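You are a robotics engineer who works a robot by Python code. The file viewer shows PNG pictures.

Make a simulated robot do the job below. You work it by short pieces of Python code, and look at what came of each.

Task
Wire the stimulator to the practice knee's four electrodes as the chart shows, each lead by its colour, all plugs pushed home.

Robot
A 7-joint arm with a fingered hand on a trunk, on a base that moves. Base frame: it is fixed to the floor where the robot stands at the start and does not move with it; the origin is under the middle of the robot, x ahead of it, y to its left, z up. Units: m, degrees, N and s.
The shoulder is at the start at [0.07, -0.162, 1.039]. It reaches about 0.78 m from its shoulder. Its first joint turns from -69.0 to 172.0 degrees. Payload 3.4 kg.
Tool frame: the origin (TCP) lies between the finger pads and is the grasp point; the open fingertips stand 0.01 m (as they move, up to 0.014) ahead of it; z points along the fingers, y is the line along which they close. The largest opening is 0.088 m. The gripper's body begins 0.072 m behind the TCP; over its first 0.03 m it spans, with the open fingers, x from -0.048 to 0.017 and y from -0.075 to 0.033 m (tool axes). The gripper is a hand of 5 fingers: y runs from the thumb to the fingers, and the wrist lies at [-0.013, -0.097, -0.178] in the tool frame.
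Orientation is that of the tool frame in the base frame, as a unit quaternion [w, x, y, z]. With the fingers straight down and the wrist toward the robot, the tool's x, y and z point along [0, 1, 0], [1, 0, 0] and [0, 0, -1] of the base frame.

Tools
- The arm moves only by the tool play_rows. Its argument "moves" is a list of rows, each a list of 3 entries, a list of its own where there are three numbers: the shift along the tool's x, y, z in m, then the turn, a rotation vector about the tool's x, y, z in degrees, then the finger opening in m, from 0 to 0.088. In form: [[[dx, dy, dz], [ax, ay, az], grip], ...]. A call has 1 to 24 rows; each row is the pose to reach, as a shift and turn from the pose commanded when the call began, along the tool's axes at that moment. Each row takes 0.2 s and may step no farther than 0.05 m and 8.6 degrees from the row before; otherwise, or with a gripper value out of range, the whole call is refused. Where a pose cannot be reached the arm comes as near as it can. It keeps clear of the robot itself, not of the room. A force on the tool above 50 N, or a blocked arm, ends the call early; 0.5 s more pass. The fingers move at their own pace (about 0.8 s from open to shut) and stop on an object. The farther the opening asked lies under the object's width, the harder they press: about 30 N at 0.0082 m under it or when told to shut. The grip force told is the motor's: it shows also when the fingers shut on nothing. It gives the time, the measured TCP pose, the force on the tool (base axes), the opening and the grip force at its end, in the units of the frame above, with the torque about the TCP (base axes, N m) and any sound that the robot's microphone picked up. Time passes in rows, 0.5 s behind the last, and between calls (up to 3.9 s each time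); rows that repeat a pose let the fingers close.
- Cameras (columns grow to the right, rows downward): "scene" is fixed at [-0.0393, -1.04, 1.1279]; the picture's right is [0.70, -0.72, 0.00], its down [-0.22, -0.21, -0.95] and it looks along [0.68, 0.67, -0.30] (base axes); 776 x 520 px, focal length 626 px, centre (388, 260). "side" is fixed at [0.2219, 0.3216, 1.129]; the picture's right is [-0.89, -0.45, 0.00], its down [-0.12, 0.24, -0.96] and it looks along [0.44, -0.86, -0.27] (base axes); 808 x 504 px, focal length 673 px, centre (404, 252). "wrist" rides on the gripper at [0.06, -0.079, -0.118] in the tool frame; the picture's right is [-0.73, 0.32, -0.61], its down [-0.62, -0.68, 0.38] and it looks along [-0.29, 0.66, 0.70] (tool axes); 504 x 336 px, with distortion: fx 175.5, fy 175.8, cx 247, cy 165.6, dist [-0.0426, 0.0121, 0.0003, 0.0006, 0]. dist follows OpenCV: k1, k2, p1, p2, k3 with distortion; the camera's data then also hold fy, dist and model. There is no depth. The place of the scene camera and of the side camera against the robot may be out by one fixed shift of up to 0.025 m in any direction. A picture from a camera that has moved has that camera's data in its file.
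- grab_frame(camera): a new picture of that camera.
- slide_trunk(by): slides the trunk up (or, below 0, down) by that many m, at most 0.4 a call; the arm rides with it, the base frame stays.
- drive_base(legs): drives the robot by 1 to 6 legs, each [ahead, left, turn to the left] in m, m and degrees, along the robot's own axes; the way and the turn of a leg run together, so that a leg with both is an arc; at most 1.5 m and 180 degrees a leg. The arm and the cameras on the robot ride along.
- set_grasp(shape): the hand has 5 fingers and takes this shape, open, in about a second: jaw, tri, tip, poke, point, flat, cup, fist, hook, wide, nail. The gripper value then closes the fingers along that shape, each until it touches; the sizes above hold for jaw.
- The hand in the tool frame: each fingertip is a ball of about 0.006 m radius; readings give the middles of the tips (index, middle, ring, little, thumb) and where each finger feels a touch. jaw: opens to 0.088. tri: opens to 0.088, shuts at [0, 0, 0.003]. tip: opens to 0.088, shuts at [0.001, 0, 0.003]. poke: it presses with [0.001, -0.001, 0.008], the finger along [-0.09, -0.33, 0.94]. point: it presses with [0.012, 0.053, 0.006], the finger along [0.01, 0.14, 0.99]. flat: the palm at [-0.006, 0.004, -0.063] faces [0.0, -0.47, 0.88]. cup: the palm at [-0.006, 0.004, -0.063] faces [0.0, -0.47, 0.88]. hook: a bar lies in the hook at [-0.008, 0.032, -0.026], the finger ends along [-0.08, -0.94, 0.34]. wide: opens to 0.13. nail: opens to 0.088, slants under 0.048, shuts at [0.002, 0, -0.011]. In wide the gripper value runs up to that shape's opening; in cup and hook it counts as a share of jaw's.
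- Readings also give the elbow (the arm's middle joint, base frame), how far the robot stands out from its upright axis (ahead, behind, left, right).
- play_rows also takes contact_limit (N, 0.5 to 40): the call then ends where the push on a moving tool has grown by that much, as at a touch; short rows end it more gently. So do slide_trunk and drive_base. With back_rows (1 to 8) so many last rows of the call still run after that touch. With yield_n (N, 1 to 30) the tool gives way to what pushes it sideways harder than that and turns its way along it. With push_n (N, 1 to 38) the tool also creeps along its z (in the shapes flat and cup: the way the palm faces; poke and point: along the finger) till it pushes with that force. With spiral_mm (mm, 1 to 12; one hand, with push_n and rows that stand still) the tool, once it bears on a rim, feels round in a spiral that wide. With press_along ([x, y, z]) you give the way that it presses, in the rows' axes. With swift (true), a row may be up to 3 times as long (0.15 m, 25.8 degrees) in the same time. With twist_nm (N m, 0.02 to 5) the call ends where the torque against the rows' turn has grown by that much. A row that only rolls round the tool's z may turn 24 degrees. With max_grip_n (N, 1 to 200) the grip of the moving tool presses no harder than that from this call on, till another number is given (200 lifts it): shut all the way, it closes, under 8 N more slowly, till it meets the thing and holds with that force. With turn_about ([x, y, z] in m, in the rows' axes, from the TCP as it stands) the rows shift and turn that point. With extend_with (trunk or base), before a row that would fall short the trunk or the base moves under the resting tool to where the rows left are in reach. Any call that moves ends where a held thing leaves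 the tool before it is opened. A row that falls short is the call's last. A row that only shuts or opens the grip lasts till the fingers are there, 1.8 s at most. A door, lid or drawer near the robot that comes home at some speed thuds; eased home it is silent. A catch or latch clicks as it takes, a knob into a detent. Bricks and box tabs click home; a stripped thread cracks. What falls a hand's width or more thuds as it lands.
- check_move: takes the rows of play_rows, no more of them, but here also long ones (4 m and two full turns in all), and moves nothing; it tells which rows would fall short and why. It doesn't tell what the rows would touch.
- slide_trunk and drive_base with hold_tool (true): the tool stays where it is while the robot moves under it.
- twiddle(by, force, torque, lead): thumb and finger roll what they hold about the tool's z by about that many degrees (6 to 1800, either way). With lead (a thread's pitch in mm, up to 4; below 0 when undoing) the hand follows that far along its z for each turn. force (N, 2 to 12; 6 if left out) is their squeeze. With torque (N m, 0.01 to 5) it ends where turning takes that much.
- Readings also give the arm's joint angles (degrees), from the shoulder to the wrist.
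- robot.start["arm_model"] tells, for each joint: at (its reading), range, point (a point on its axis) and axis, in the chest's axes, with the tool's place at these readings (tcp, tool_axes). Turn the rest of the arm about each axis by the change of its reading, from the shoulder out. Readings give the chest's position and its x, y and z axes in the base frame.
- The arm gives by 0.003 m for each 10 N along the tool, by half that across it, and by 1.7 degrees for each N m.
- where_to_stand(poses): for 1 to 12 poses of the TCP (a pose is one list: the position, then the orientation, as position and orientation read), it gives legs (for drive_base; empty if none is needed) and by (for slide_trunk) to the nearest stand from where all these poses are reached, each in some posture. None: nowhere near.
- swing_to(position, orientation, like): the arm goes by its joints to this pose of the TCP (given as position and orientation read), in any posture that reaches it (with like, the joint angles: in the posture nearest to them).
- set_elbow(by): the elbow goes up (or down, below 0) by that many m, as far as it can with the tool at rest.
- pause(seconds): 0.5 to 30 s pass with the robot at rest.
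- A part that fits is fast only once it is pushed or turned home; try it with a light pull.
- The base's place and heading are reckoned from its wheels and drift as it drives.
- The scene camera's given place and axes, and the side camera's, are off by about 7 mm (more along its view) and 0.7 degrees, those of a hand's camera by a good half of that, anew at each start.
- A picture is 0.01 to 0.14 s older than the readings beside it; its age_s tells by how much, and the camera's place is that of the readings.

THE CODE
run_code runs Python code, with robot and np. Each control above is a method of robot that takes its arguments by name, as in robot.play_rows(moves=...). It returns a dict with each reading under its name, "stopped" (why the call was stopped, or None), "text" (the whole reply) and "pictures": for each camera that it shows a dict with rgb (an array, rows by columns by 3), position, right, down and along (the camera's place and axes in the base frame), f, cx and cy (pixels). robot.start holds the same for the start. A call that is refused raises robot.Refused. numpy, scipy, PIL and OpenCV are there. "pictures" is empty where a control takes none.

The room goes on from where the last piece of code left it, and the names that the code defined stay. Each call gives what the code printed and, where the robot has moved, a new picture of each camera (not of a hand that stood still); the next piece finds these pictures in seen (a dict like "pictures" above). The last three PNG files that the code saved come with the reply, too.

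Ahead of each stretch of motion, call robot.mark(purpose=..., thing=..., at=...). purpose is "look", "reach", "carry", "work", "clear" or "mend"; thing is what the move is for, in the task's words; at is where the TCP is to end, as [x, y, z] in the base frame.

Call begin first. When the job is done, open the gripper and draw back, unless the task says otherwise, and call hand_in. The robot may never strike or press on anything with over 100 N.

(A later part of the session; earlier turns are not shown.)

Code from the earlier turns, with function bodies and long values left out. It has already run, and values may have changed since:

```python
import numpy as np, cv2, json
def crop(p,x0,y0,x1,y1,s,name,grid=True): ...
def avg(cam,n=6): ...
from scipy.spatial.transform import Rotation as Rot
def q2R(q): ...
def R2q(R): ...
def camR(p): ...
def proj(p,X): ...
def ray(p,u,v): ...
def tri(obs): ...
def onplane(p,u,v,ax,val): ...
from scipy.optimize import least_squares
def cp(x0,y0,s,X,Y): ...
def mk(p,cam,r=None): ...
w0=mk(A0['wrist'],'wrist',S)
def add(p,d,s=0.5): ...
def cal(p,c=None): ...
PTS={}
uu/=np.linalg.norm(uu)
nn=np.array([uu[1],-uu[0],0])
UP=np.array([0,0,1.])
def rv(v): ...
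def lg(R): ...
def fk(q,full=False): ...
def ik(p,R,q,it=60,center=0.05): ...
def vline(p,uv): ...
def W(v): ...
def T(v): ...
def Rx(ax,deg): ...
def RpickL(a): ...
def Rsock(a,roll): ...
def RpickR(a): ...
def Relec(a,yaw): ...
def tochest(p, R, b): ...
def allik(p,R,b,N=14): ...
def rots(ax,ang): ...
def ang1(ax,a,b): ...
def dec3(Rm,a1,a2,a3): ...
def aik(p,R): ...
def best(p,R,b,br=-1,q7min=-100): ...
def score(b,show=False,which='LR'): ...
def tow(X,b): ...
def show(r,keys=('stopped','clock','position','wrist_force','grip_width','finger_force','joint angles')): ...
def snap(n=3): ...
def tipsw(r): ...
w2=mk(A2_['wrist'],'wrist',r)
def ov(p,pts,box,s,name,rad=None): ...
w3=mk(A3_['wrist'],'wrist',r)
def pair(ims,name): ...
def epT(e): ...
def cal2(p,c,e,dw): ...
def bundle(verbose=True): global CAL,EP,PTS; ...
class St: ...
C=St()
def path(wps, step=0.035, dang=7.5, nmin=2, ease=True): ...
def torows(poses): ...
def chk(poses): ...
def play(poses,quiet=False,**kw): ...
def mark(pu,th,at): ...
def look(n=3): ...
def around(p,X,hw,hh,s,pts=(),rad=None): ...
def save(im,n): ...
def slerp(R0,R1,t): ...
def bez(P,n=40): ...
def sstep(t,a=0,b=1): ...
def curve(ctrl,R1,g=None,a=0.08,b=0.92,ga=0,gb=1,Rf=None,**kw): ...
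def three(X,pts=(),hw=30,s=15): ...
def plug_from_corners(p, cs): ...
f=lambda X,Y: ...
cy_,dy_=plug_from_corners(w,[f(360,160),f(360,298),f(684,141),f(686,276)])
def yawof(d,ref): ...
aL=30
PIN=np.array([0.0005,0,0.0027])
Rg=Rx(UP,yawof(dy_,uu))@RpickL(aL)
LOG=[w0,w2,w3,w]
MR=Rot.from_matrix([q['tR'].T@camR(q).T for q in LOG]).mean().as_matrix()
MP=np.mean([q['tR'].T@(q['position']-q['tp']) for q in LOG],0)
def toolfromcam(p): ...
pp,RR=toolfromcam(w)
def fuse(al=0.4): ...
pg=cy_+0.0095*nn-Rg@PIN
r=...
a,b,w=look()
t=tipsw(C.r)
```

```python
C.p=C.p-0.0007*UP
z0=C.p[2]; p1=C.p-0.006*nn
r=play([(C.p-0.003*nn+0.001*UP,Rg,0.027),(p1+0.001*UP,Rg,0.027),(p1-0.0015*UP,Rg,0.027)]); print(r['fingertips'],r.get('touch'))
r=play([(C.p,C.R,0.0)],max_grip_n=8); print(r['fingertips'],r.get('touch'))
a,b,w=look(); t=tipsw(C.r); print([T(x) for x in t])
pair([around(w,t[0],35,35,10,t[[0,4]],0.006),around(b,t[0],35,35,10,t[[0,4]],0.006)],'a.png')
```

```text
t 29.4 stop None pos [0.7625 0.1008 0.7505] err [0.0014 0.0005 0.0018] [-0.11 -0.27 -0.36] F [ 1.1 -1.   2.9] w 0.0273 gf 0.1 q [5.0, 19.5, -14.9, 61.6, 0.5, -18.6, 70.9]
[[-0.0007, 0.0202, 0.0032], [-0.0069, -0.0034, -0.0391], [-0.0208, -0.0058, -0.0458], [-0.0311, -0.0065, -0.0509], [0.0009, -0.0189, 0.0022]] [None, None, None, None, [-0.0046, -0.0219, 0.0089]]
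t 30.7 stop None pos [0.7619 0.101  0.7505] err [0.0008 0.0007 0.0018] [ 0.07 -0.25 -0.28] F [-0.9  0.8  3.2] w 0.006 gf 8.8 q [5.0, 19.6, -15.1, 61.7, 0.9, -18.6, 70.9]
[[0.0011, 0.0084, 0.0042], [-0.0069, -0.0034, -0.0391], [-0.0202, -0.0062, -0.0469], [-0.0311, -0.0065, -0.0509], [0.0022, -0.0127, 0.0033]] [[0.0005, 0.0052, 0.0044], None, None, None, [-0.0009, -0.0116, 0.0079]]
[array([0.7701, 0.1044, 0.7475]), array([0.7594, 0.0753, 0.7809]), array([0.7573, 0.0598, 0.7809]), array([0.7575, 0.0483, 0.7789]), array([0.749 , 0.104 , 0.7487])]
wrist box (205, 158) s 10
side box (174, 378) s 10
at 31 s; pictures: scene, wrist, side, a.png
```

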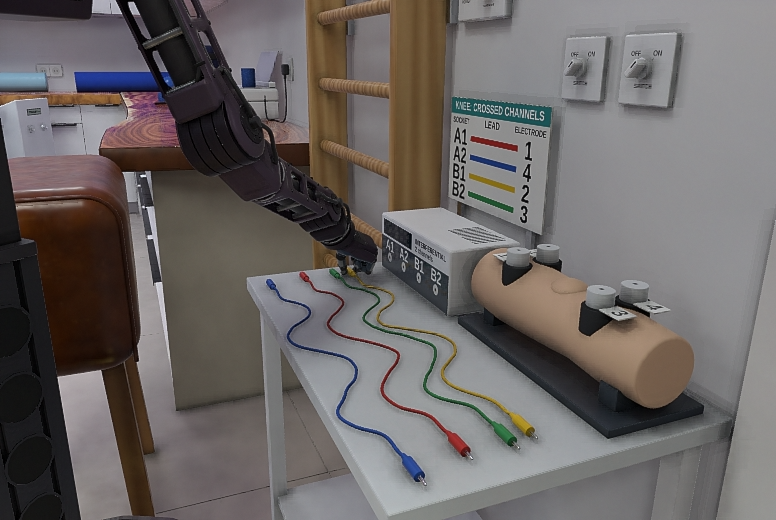

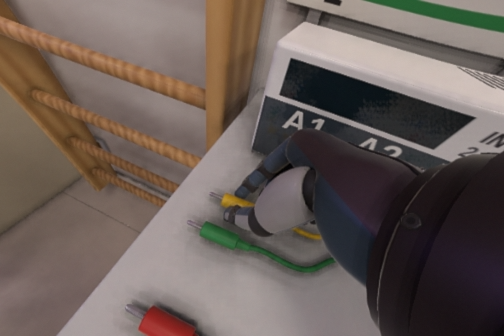

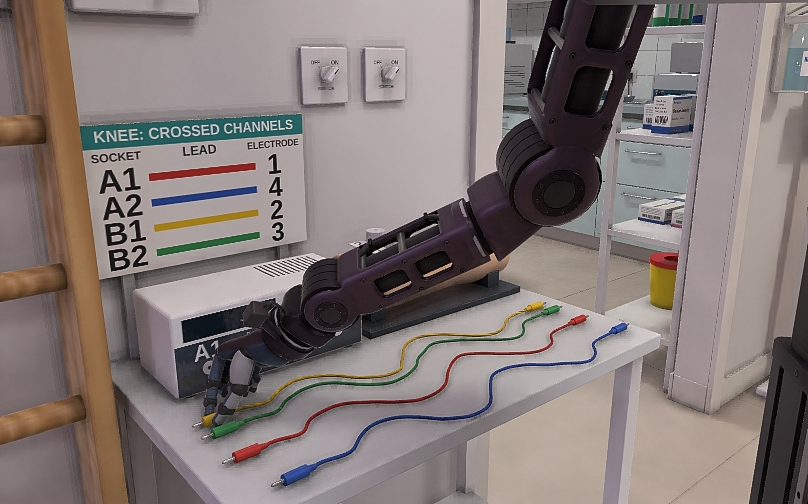

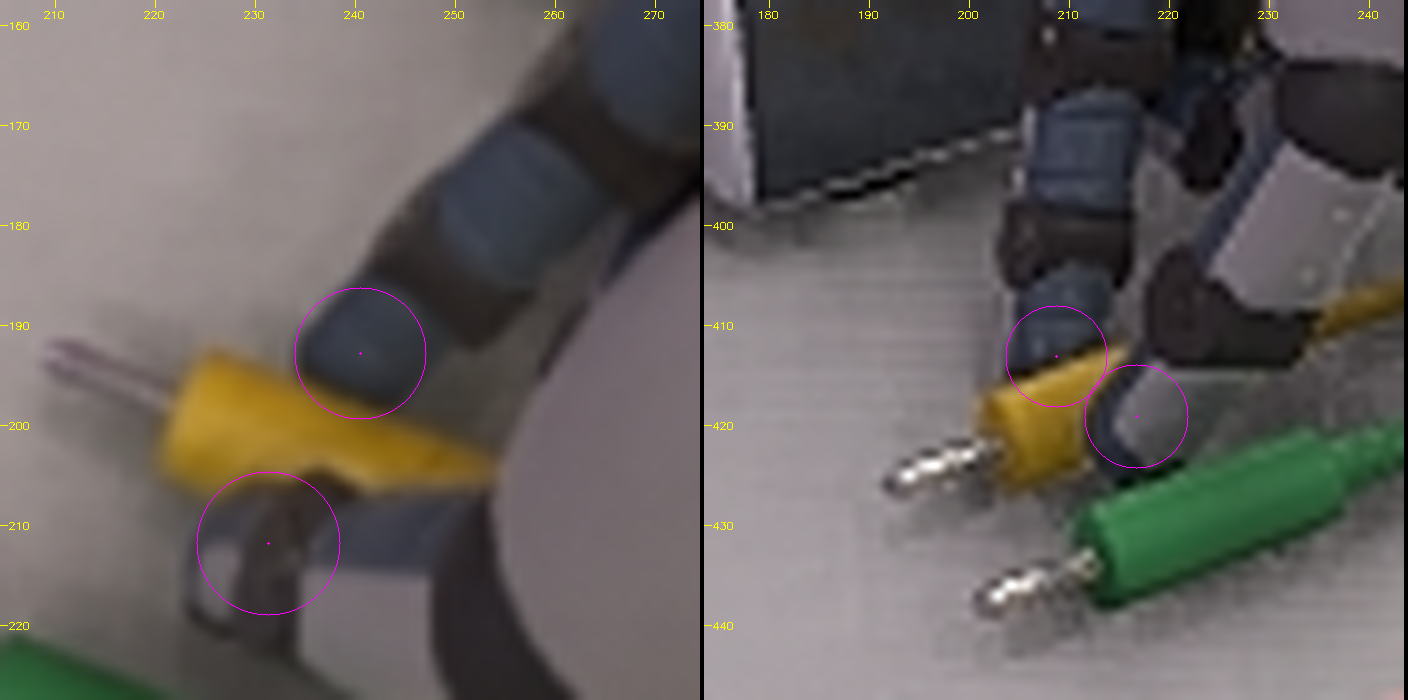

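```python
mark('carry','yellow plug to socket B1',PTS['B1']-0.037*nn)
p0=C.p.copy()
r=play([(p0+h*UP,Rg,0.0) for h in(0.004,0.011,0.019,0.027,0.033)]); print(r['fingertips'],r.get('touch'))
a,b,w=look(); t=tipsw(C.r); print([T(x) for x in t])
three((t[0]+t[4])/2,t[[0,4]],hw=30,s=13)
```

```text
t 32.2 stop None pos [0.7617 0.1007 0.7804] err [ 0.0006  0.0004 -0.0013] [ 0.07 -0.25 -0.28] F [ 0.4  0.5 -1.3] w 0.008 gf 3.7 q [1.8, 22.1, -14.3, 73.1, 2.5, -26.6, 70.8]
[[0.0008, 0.0077, 0.0028], [-0.0077, -0.0017, -0.047], [-0.021, -0.005, -0.0514], [-0.0293, -0.0058, -0.0569], [0.001, -0.0122, 0.0038]] [[0.0007, 0.0042, 0.003], None, None, None, [-0.0001, -0.0086, 0.0029]]
[array([0.7693, 0.1031, 0.7784]), array([0.7611, 0.0704, 0.8172]), array([0.7584, 0.0566, 0.8143]), array([0.758 , 0.0466, 0.8149]), array([0.7494, 0.1029, 0.7776])]
wrist box (202, 173) s 13
side box (177, 362) s 13
scene box (319, 233) s 16
at 32 s; pictures: scene, wrist, side, a.png, b.png, c.png
```

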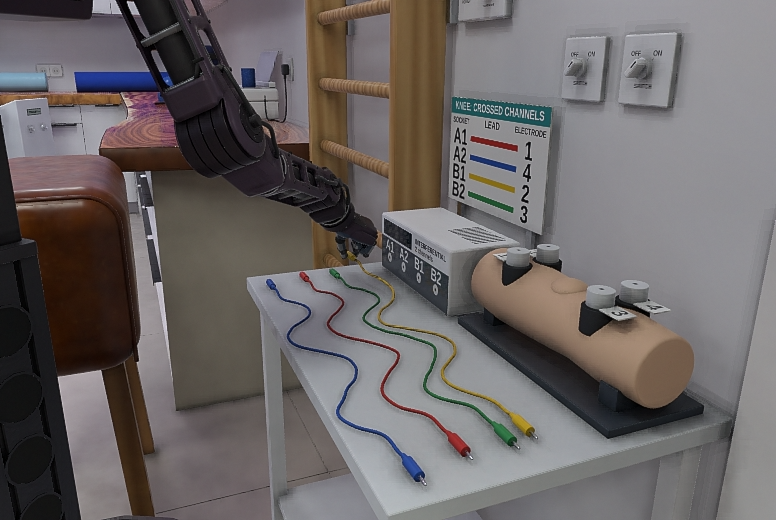

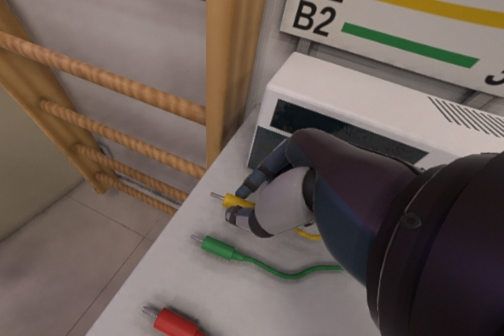

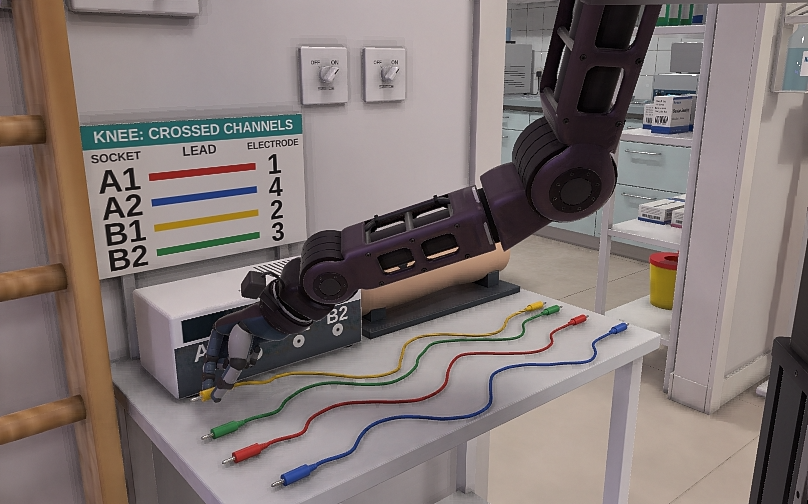

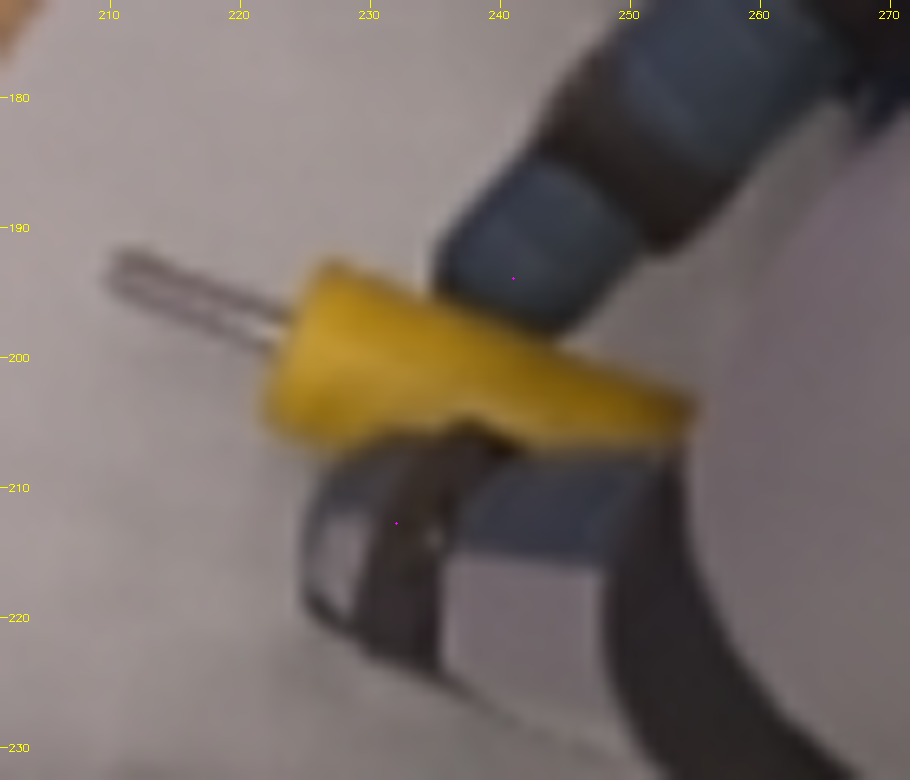

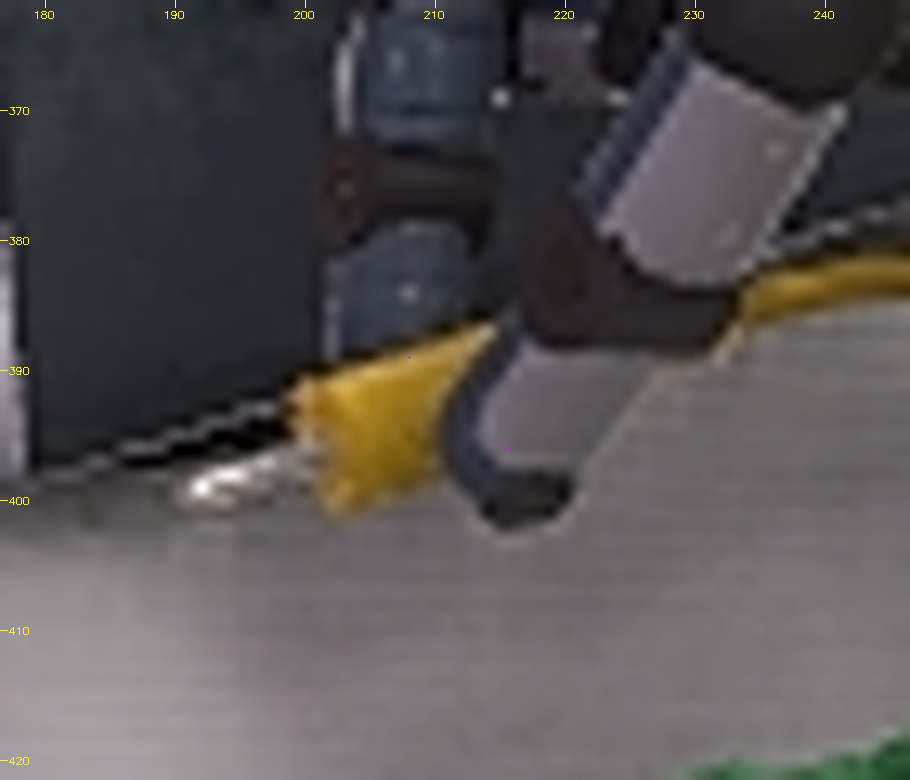

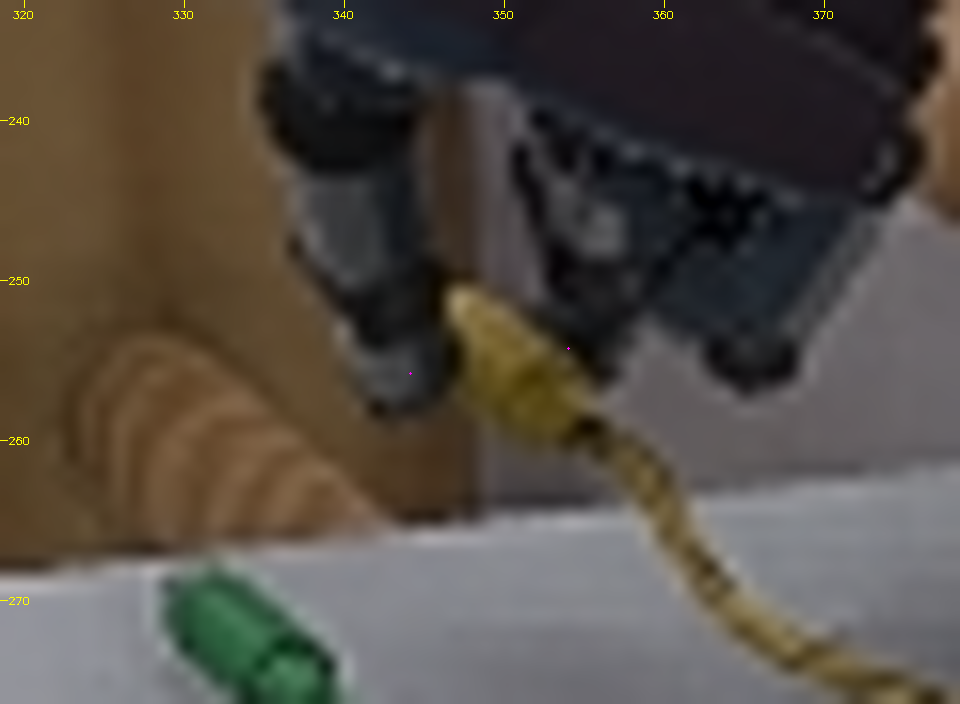

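```python
fuse(0.7)
HP=np.array([0.0005,-0.002,0.003])
Rs=Rsock(aL,35); ph=PTS['B1']-(0.027+0.010)*nn-Rs@HP
ps_=curve([C.p+0.03*UP-0.02*uu,ph-0.05*nn+0.035*UP+0.02*uu,ph],Rs,a=0.0)
mark('carry','yellow plug to socket B1',ph)
r=play(ps_,max_grip_n=14); print(r['fingertips'],r.get('touch'))
a,b,w=look(4); X=PTS['B1']-0.018*nn
three(X,[PTS['B1'],PTS['B1']-0.01*nn])
```

```text
t 35.6 stop None pos [ 0.7904 -0.057   0.7776] err [-0.0018  0.0001  0.0019] [ 0.01  0.11 -0.52] F [-0.2  0.1  0.2] w 0.0067 gf 6.2 q [-2.6, 12.2, 15.0, 79.1, -4.4, -61.7, 138.6]
[[0.0008, 0.0077, 0.0028], [-0.0069, -0.0024, -0.0494], [-0.021, -0.0043, -0.0534], [-0.031, -0.0047, -0.059], [0.0023, -0.0118, 0.0028]] [[0.001, 0.0044, 0.0031], None, None, None, [0.0017, -0.0082, 0.0031]]
wrist box (182, 165) s 15
side box (270, 315) s 15
scene box (379, 257) s 18
at 36 s; pictures: scene, wrist, side, a.png, b.png, c.png
```

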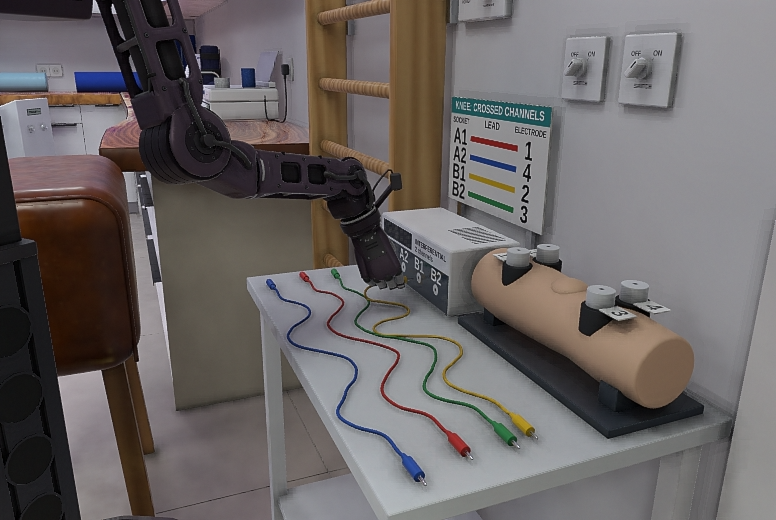

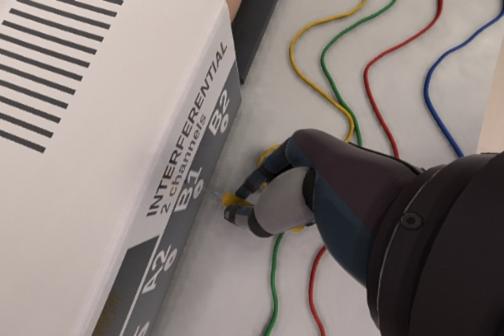

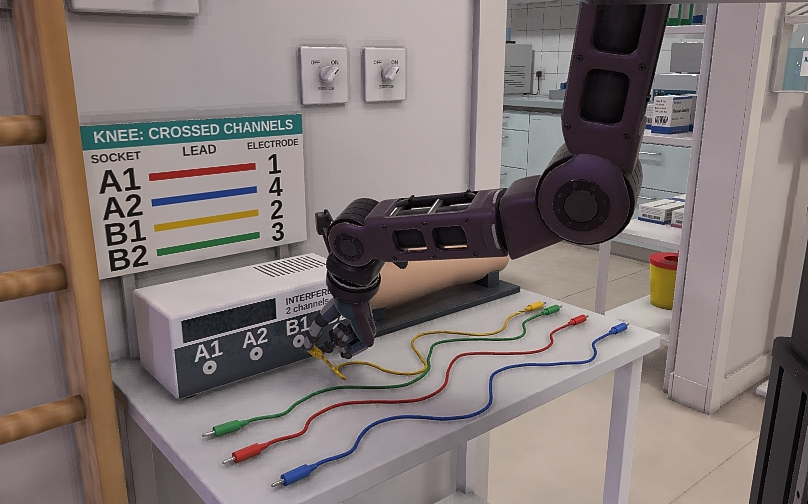

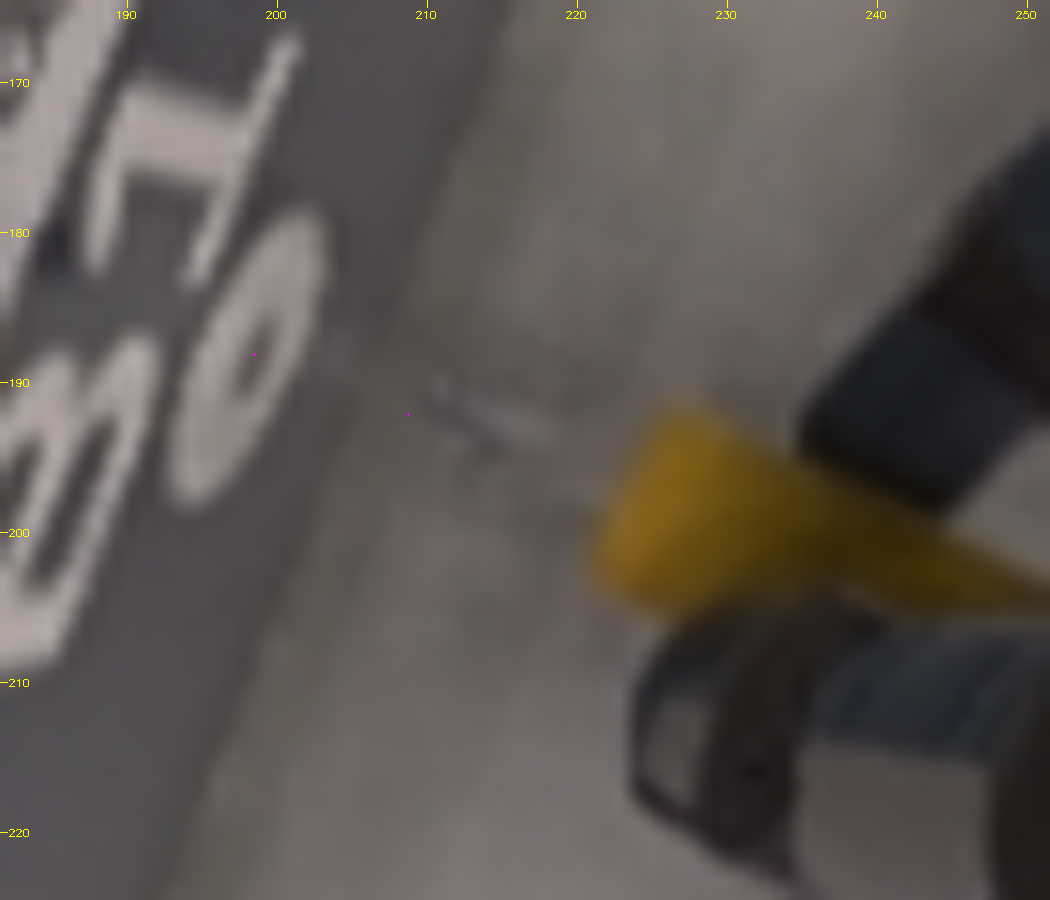

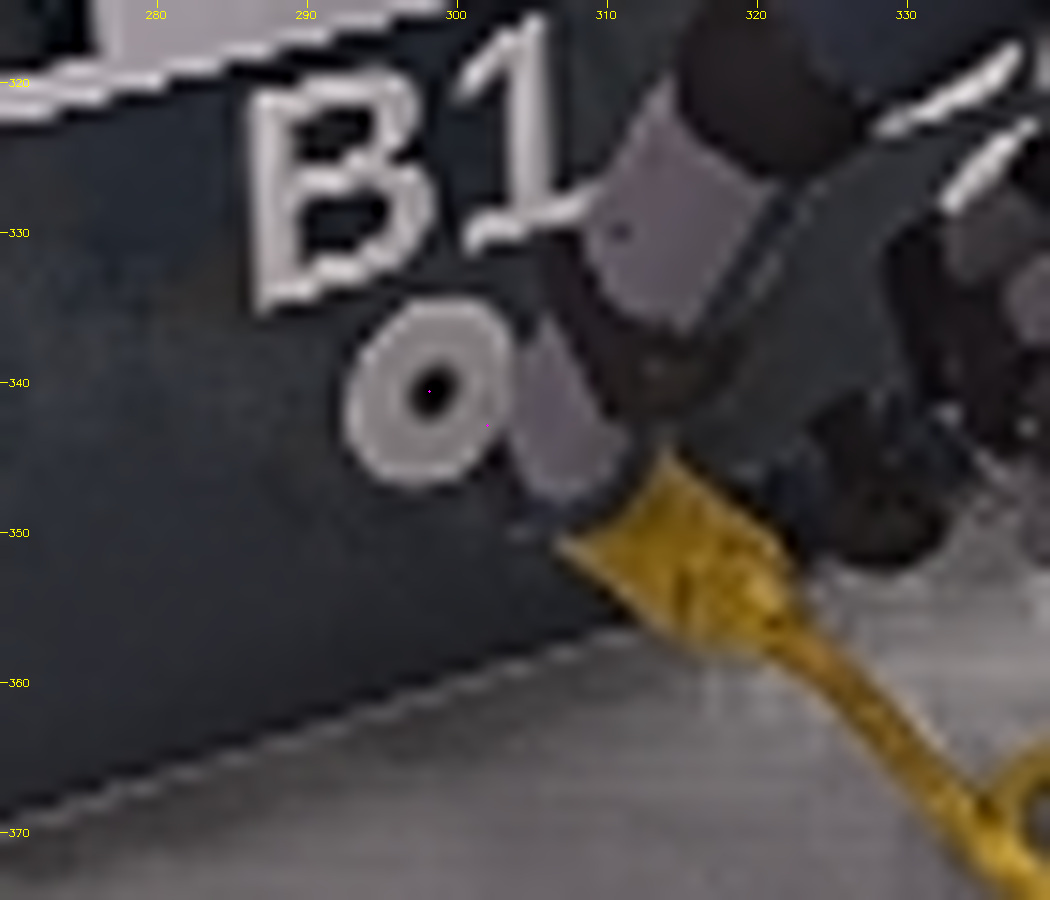

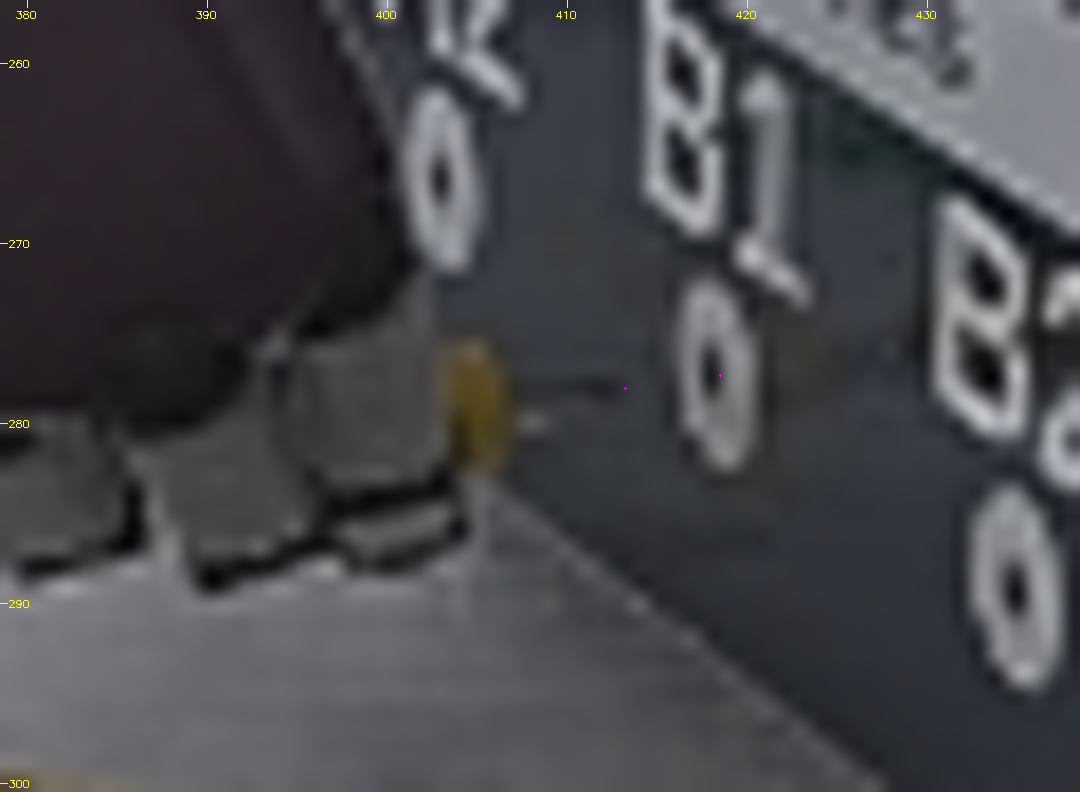

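```python
LB,LP,RB=0.029,0.0135,0.006
def fitplug(obs,X0,d0,offs={},prior=None,ang_sig=0.3):
    # obs: (pic, s or 'line', uv, sigma); face centre X, unit axis d toward the pin
    e1=np.cross(d0,[0.3,0.5,0.8]); e1/=np.linalg.norm(e1); e2=np.cross(d0,e1)
    def un(x): d=d0+x[3]*e1+x[4]*e2; return X0+x[:3],d/np.linalg.norm(d)
    def res(x):
        X,d=un(x); r=[x[3:]/ang_sig,x[:3]/0.02]
        for p,s,uv,sg in obs:
            q=cal(p); o=np.array(offs.get(p['cam'],(0,0))); uv=np.array(uv)-o
            if isinstance(s,str):
                v=ray(q,*uv); nrm=np.cross(v,d); nrm/=np.linalg.norm(nrm); dist=abs((X-q['position'])@nrm)
                rad={'line':0,'edge':RB}[s]; r.append([(dist-rad)/np.linalg.norm(X-q['position'])*q['f']/sg])
            else: r.append((proj(q,X+s*d)[0]-uv)/sg)
        if prior is not None:
            v=prior[0]-X; r.append((v-(v@d)*d)/prior[1])
        return np.concatenate(r)
    s=least_squares(res,np.zeros(5),x_scale=[.001]*3+[.03]*2); X,d=un(s.x)
    print('res',s.fun[5:].round(1),'sig',np.sqrt(np.diag(np.linalg.inv(s.jac.T@s.jac))))
    return X,d
def drawplug(p,X,d,ctr,hw,hh,s,off=(0,0),pts=(),gain=1.0):
    q=cal(p); u,v=proj(q,ctr)[0]; H,Wd=p['rgb'].shape[:2]
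    x0=int(np.clip(round(u)-hw,0,Wd-2*hw)); y0=int(np.clip(round(v)-hh,0,H-2*hh)); print(p['cam'],'box',(x0,y0),'s',s)
    c=crop(np.clip(p['rgb'].astype(float)*gain,0,255).astype(np.uint8),x0,y0,x0+2*hw,y0+2*hh,s,None)
    def px(P): return np.round((proj(q,P)+np.array(off)-[x0-.5,y0-.5])*s).astype(np.int32)
    if X is not None:
        e1=np.cross(d,X-q['position']); e1/=np.linalg.norm(e1); e2=np.cross(d,e1); th=np.linspace(0,2*np.pi,25)
        for s0,s1,rad in((0,-LB,RB),(0,LP-0.0017,0.0017),(-LB,-LB-0.01,0.0033)):
            for sg in(1,-1):
                for P in px([X+k*d+sg*rad*e1 for k in np.linspace(s0,s1,8)]): cv2.circle(c,tuple(int(v) for v in P),1,(0,255,255),-1)
            for k in(s0,s1):
                for P in px([X+k*d+rad*(np.cos(t)*e1+np.sin(t)*e2) for t in th[::(1 if rad>0.005 else 4)]]): cv2.circle(c,tuple(int(v) for v in P),0,(0,255,255),-1)
        cv2.circle(c,tuple(int(v) for v in px(X+LP*d)[0]),2,(0,255,0),-1)
    for P in pts: cv2.circle(c,tuple(int(v) for v in px(P)[0]),2,(255,0,255),-1)
    return c
def off(p,name,uv): return np.array(uv)-proj(cal(p),PTS[name])[0]
fw=lambda X,Y:cp(182,165,15,X,Y); fb=lambda X,Y:cp(270,315,15,X,Y); fa=lambda X,Y:cp(379,257,18,X,Y)
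offs=dict(wrist=off(w,'B1',fw(248,360)),side=off(b,'B1',fb(432,391)),scene=off(a,'B1',fa(716,375))); print(offs)
pm,Rm=np.array(r['position']),q2R(r['orientation']); pinch=pm+Rm@np.array([0.0013,-0.002,0.003])
obs=[(w,LP,fw(428,398),0.6),(w,0,fw(632,487),0.4),(w,'edge',fw(790,458),0.3),(w,'edge',fw(1030,586),0.3),(a,0,fa(485,408),0.4),(a,LP,fa(628,393),0.5),(b,-LB,fb(742,585),0.6),(b,'edge',fb(600,578),0.4),(b,'edge',fb(720,490),0.4)]
X,d=fitplug(obs,PTS['B1']-0.024*nn,nn,offs,prior=(pinch,0.0015))
print('tip-hole',T(X+LP*d-PTS['B1']),'dir',T(d),'pinch behind face',(X-pinch)@d)
def three2(X,d,ctr,offs={},pts=(),gain=1.3):
    save(drawplug(w,X,d,ctr,36,26,14,offs.get('wrist',(0,0)),pts,gain),'a.png'); save(drawplug(b,X,d,ctr,26,22,18,offs.get('side',(0,0)),pts,gain),'b.png'); save(drawplug(a,X,d,ctr,24,18,20,offs.get('scene',(0,0)),pts,gain),'c.png')
three2(X,d,X,offs,[PTS['B1']])
```

```text
{'wrist': array([-0.4292,  0.4246]), 'side': array([0.1826, 0.031 ]), 'scene': array([-0.2281, -0.0243])}
res [ 0.2 -1.  -0.1  1.2  0.1 -0.8  0.3 -0.2 -0.6  0.2 -1.6 -0.   0.7  0.  -0.3 -0.4  1.4] sig [0.0003 0.0002 0.0004 0.0202 0.0208]
tip-hole [-0.0109 -0.0023  0.0001] dir [ 0.9943 -0.1066  0.0007] pinch behind face 0.013778146900897167
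wrist box (188, 171) s 14
side box (282, 324) s 18
scene box (382, 261) s 20
at 36 s; pictures: a.png, b.png, c.png
```

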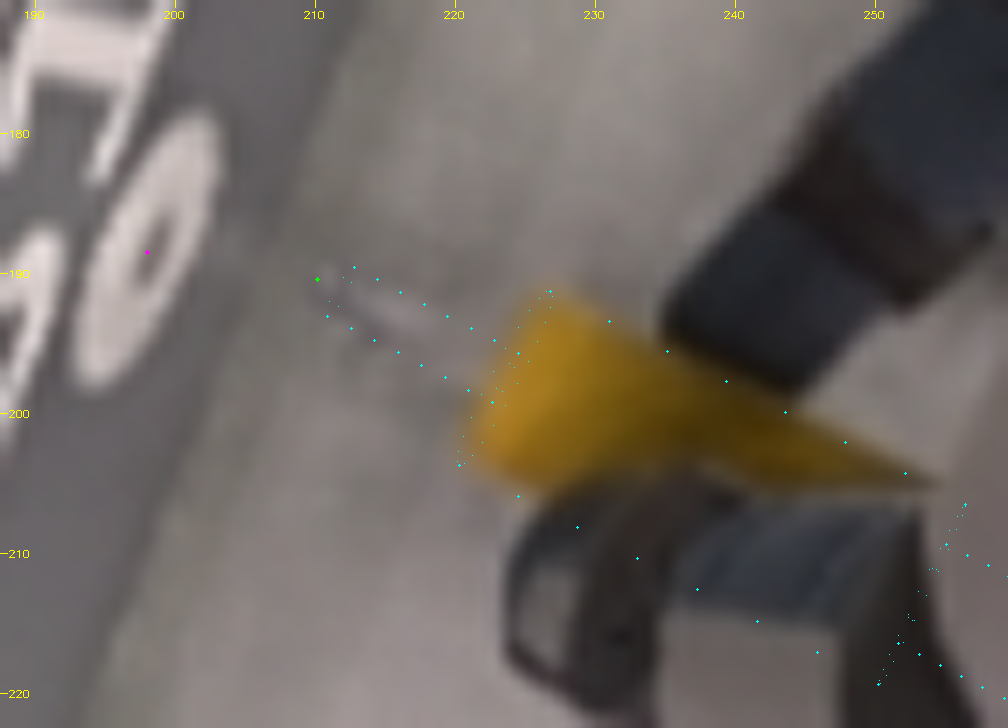

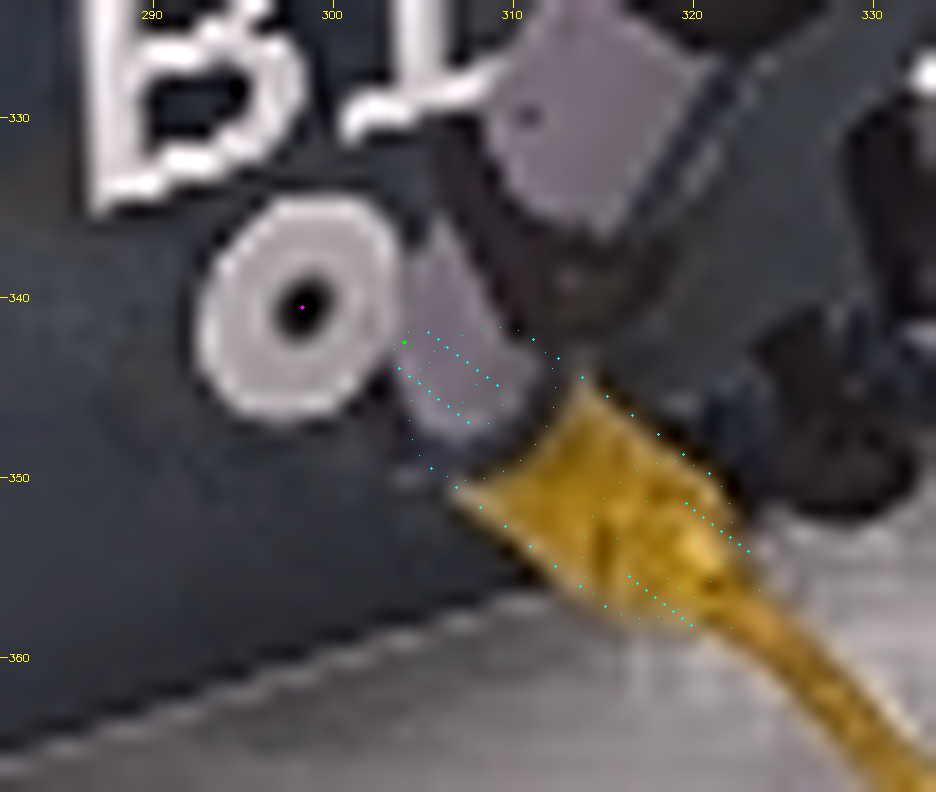

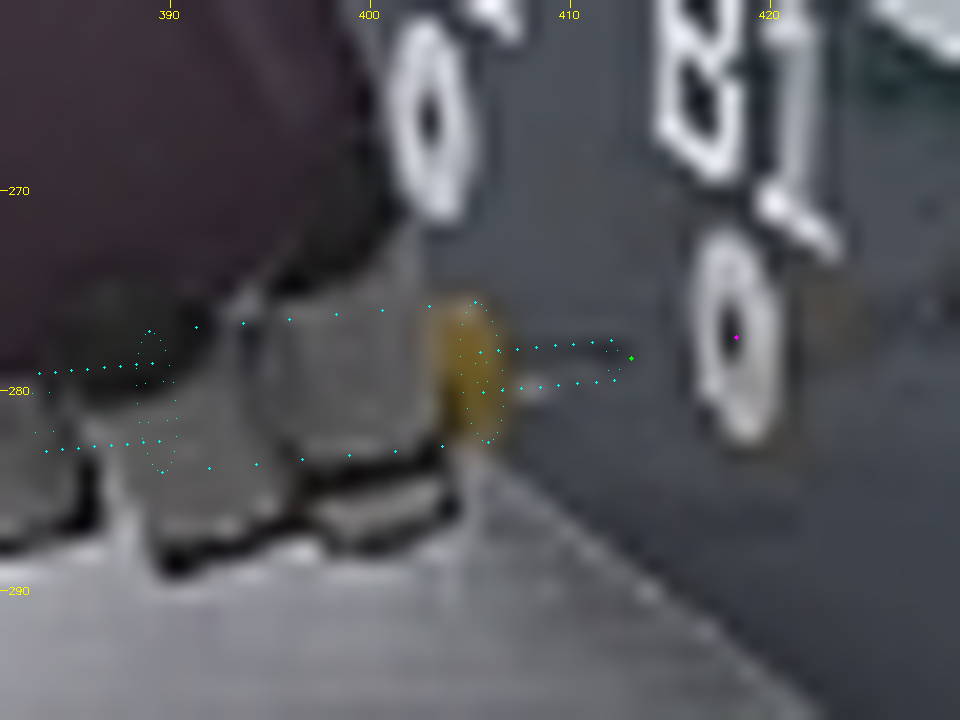

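```python
def rot_between(a_,b_):
    c=np.cross(a_,b_); s=np.linalg.norm(c); return np.eye(3) if s<1e-9 else rv(c/s*np.arctan2(s,a_@b_))
def align(X,d,hole,ax,gap,frac=1.0):
    tip=X+LP*d; Rc=rv(frac*lg(rot_between(d,ax))); pm=C.p; tgt=hole-gap*ax
    return tgt+Rc@(pm-tip),Rc@C.R
fuse(0.7)
p1,R1=align(X,d,PTS['B1'],nn,0.003)
mark('work','yellow plug into socket B1',p1+0.0165*nn)
r=play(path([(p1,R1,0.0)],dang=3,step=0.005),max_grip_n=24); print(r['fingertips'],r.get('touch'))
a,b,w=look(4)
X=PTS['B1']-(0.003+LP)*nn; d=nn.copy()
three2(X,d,X,offs,[PTS['B1']])
```

```text
t 37.2 stop None pos [ 0.801  -0.0582  0.7779] err [ 0.0018 -0.0003  0.001 ] [0.03 0.06 0.19] F [-0.  -0.7  0. ] w 0.0064 gf 11.0 q [-2.6, 16.0, 12.8, 77.2, 1.1, -59.1, 133.3]
[[0.0008, 0.0077, 0.0028], [-0.0069, -0.0024, -0.0494], [-0.021, -0.0043, -0.0534], [-0.031, -0.0047, -0.059], [0.0021, -0.011, 0.0016]] [[0.0015, 0.0046, 0.0022], None, None, None, [0.0017, -0.0075, 0.0027]]
wrist box (188, 172) s 14
side box (278, 322) s 18
scene box (386, 261) s 20
at 37 s; pictures: scene, wrist, side, a.png, b.png, c.png
```

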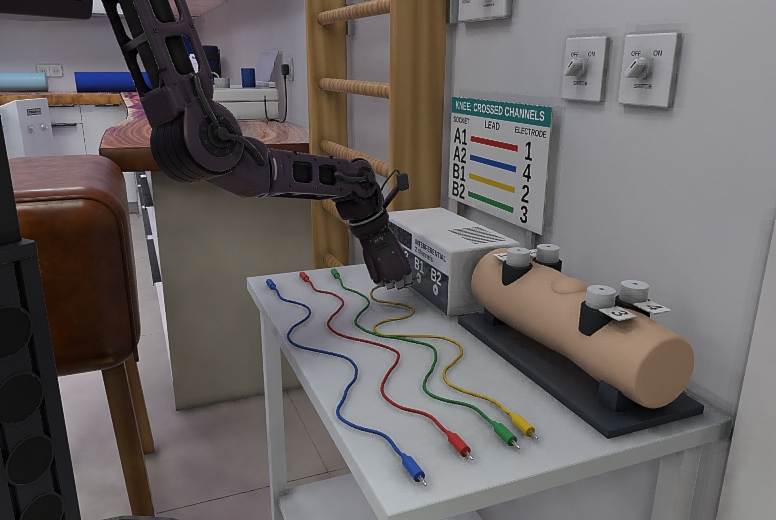

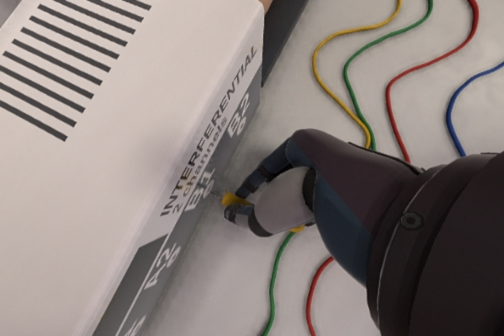

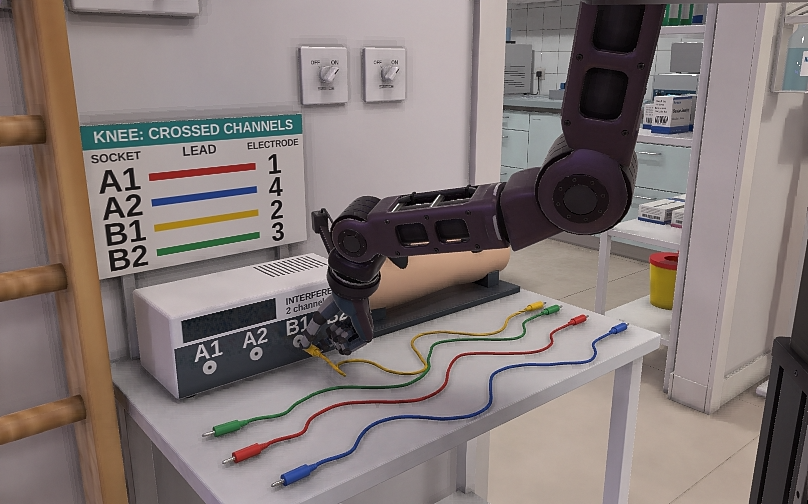

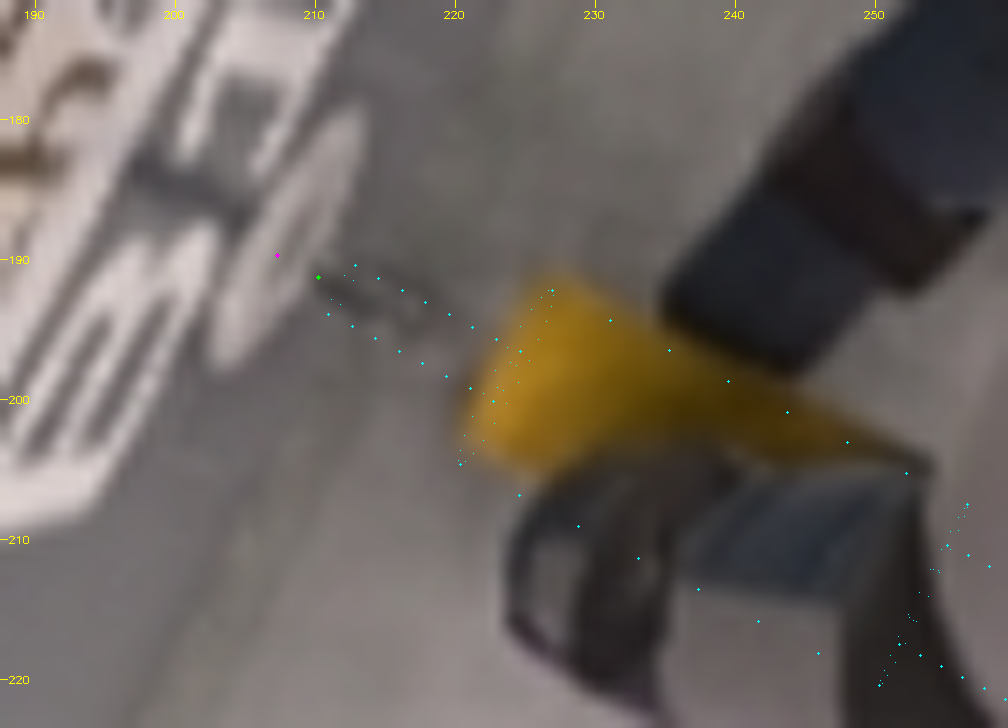

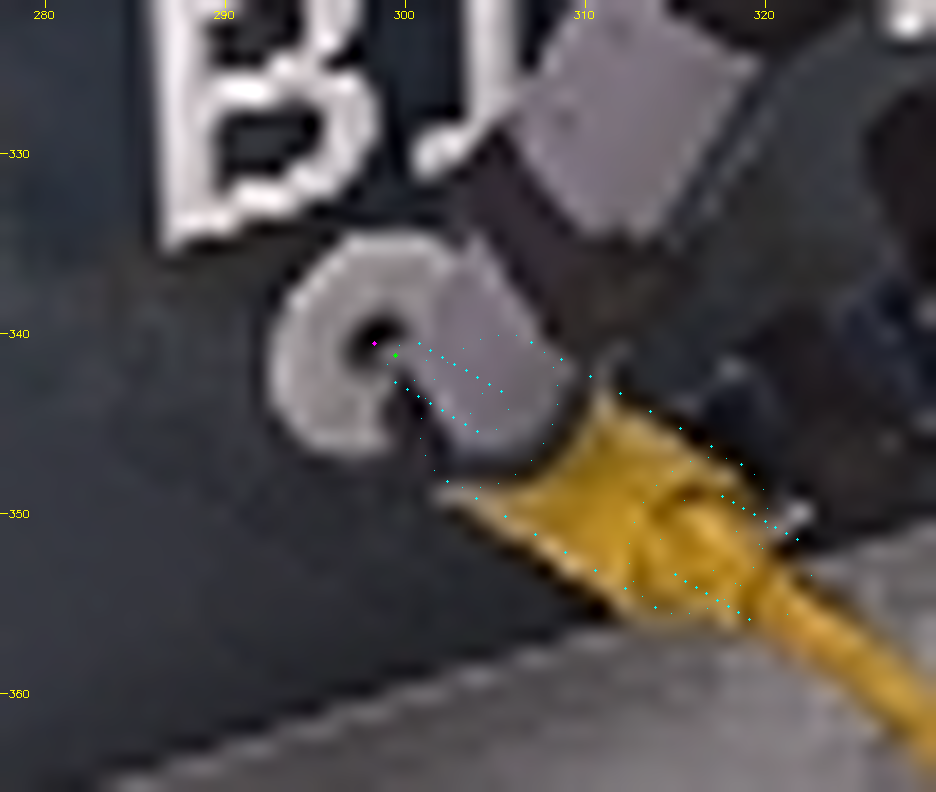

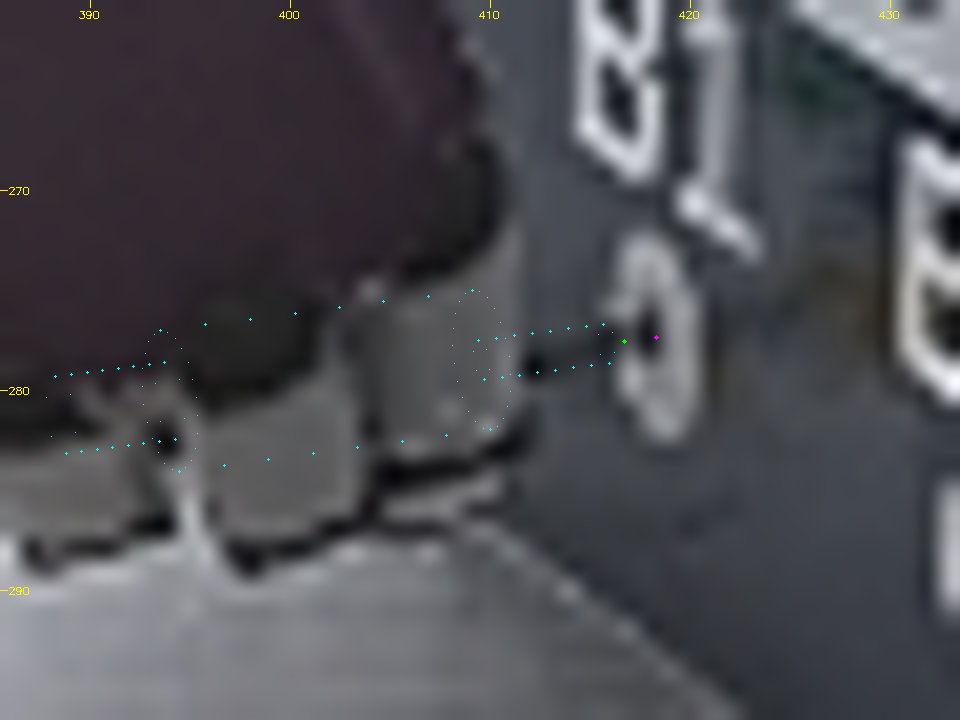

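```python
fuse(0.5); p0=C.p.copy(); R0=C.R.copy(); print(T(p0))
r=play([(p0+s*nn,R0,0.0) for s in(0.003,0.006,0.009,0.012,0.015,0.0175,0.0195)],contact_limit=10); print(r['text'])
a,b,w=look(4)
X=PTS['B1'].copy(); three2(X,nn,X-0.01*nn,offs,[PTS['B1']])
```

```text
[ 0.8    -0.0581  0.7774]
t 39.2 stop stopped in row 7: the force on the tool changed by as much as was asked; the commanded pose now lies on the row's line, as far along as the tool got pos [ 0.8107 -0.0569  0.7769] err [-0.0088  0.0012 -0.0005] [-0.08  0.36  0.2 ] F [-5.4 -0.2  1.8] w 0.0046 gf 23.6 q [-0.4, 16.8, 13.0, 74.2, 2.0, -58.6, 132.1]
clock: 39.2
position: [0.7209, -0.3753, 0.7769]
orientation: [-0.25, 0.9, -0.218, 0.284]
wrist_force: [-5.0, 2.0, 1.8]
wrist_torque: [0.02, 0.01, -0.01]
grip_width: 0.0046
finger_force: 23.6
shape: tip
fingertips: [[0.0011, 0.007, 0.0029], [-0.0069, -0.0024, -0.0494], [-0.021, -0.0043, -0.0534], [-0.031, -0.0047, -0.059], [0.0006, -0.0113, 0.0016]]
touch: [[0.0011, 0.0049, 0.003], -, -, -, [0.0004, -0.0077, 0.0018]]
joint angles: [-0.4, 16.8, 13.0, 74.2, 2.0, -58.6, 132.1]
elbow: [0.3763, -0.3465, 1.0346]
joints allow a turn about the tool's z of: [90.0, -60.0]
trunk travel left (down, up): [-0.815, 0.125]
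robot x, y, heading: [0.2045, -0.1314, 18.1]
stands out: [0.433, 0.261, 0.261, 0.435]
chest position: [0.2032, -0.1339, 1.3285]
chest axes: [[0.9505, 0.3106, 0.0008], [-0.3106, 0.9505, 0.001], [-0.0005, -0.0012, 1.0]]
stopped in row 7: the force on the tool changed by as much as was asked; the commanded pose now lies on the row's line, as far along as the tool got
wrist box (193, 173) s 14
side box (276, 321) s 18
scene box (389, 260) s 20
at 39 s; pictures: scene, wrist, side, a.png, b.png, c.png
```

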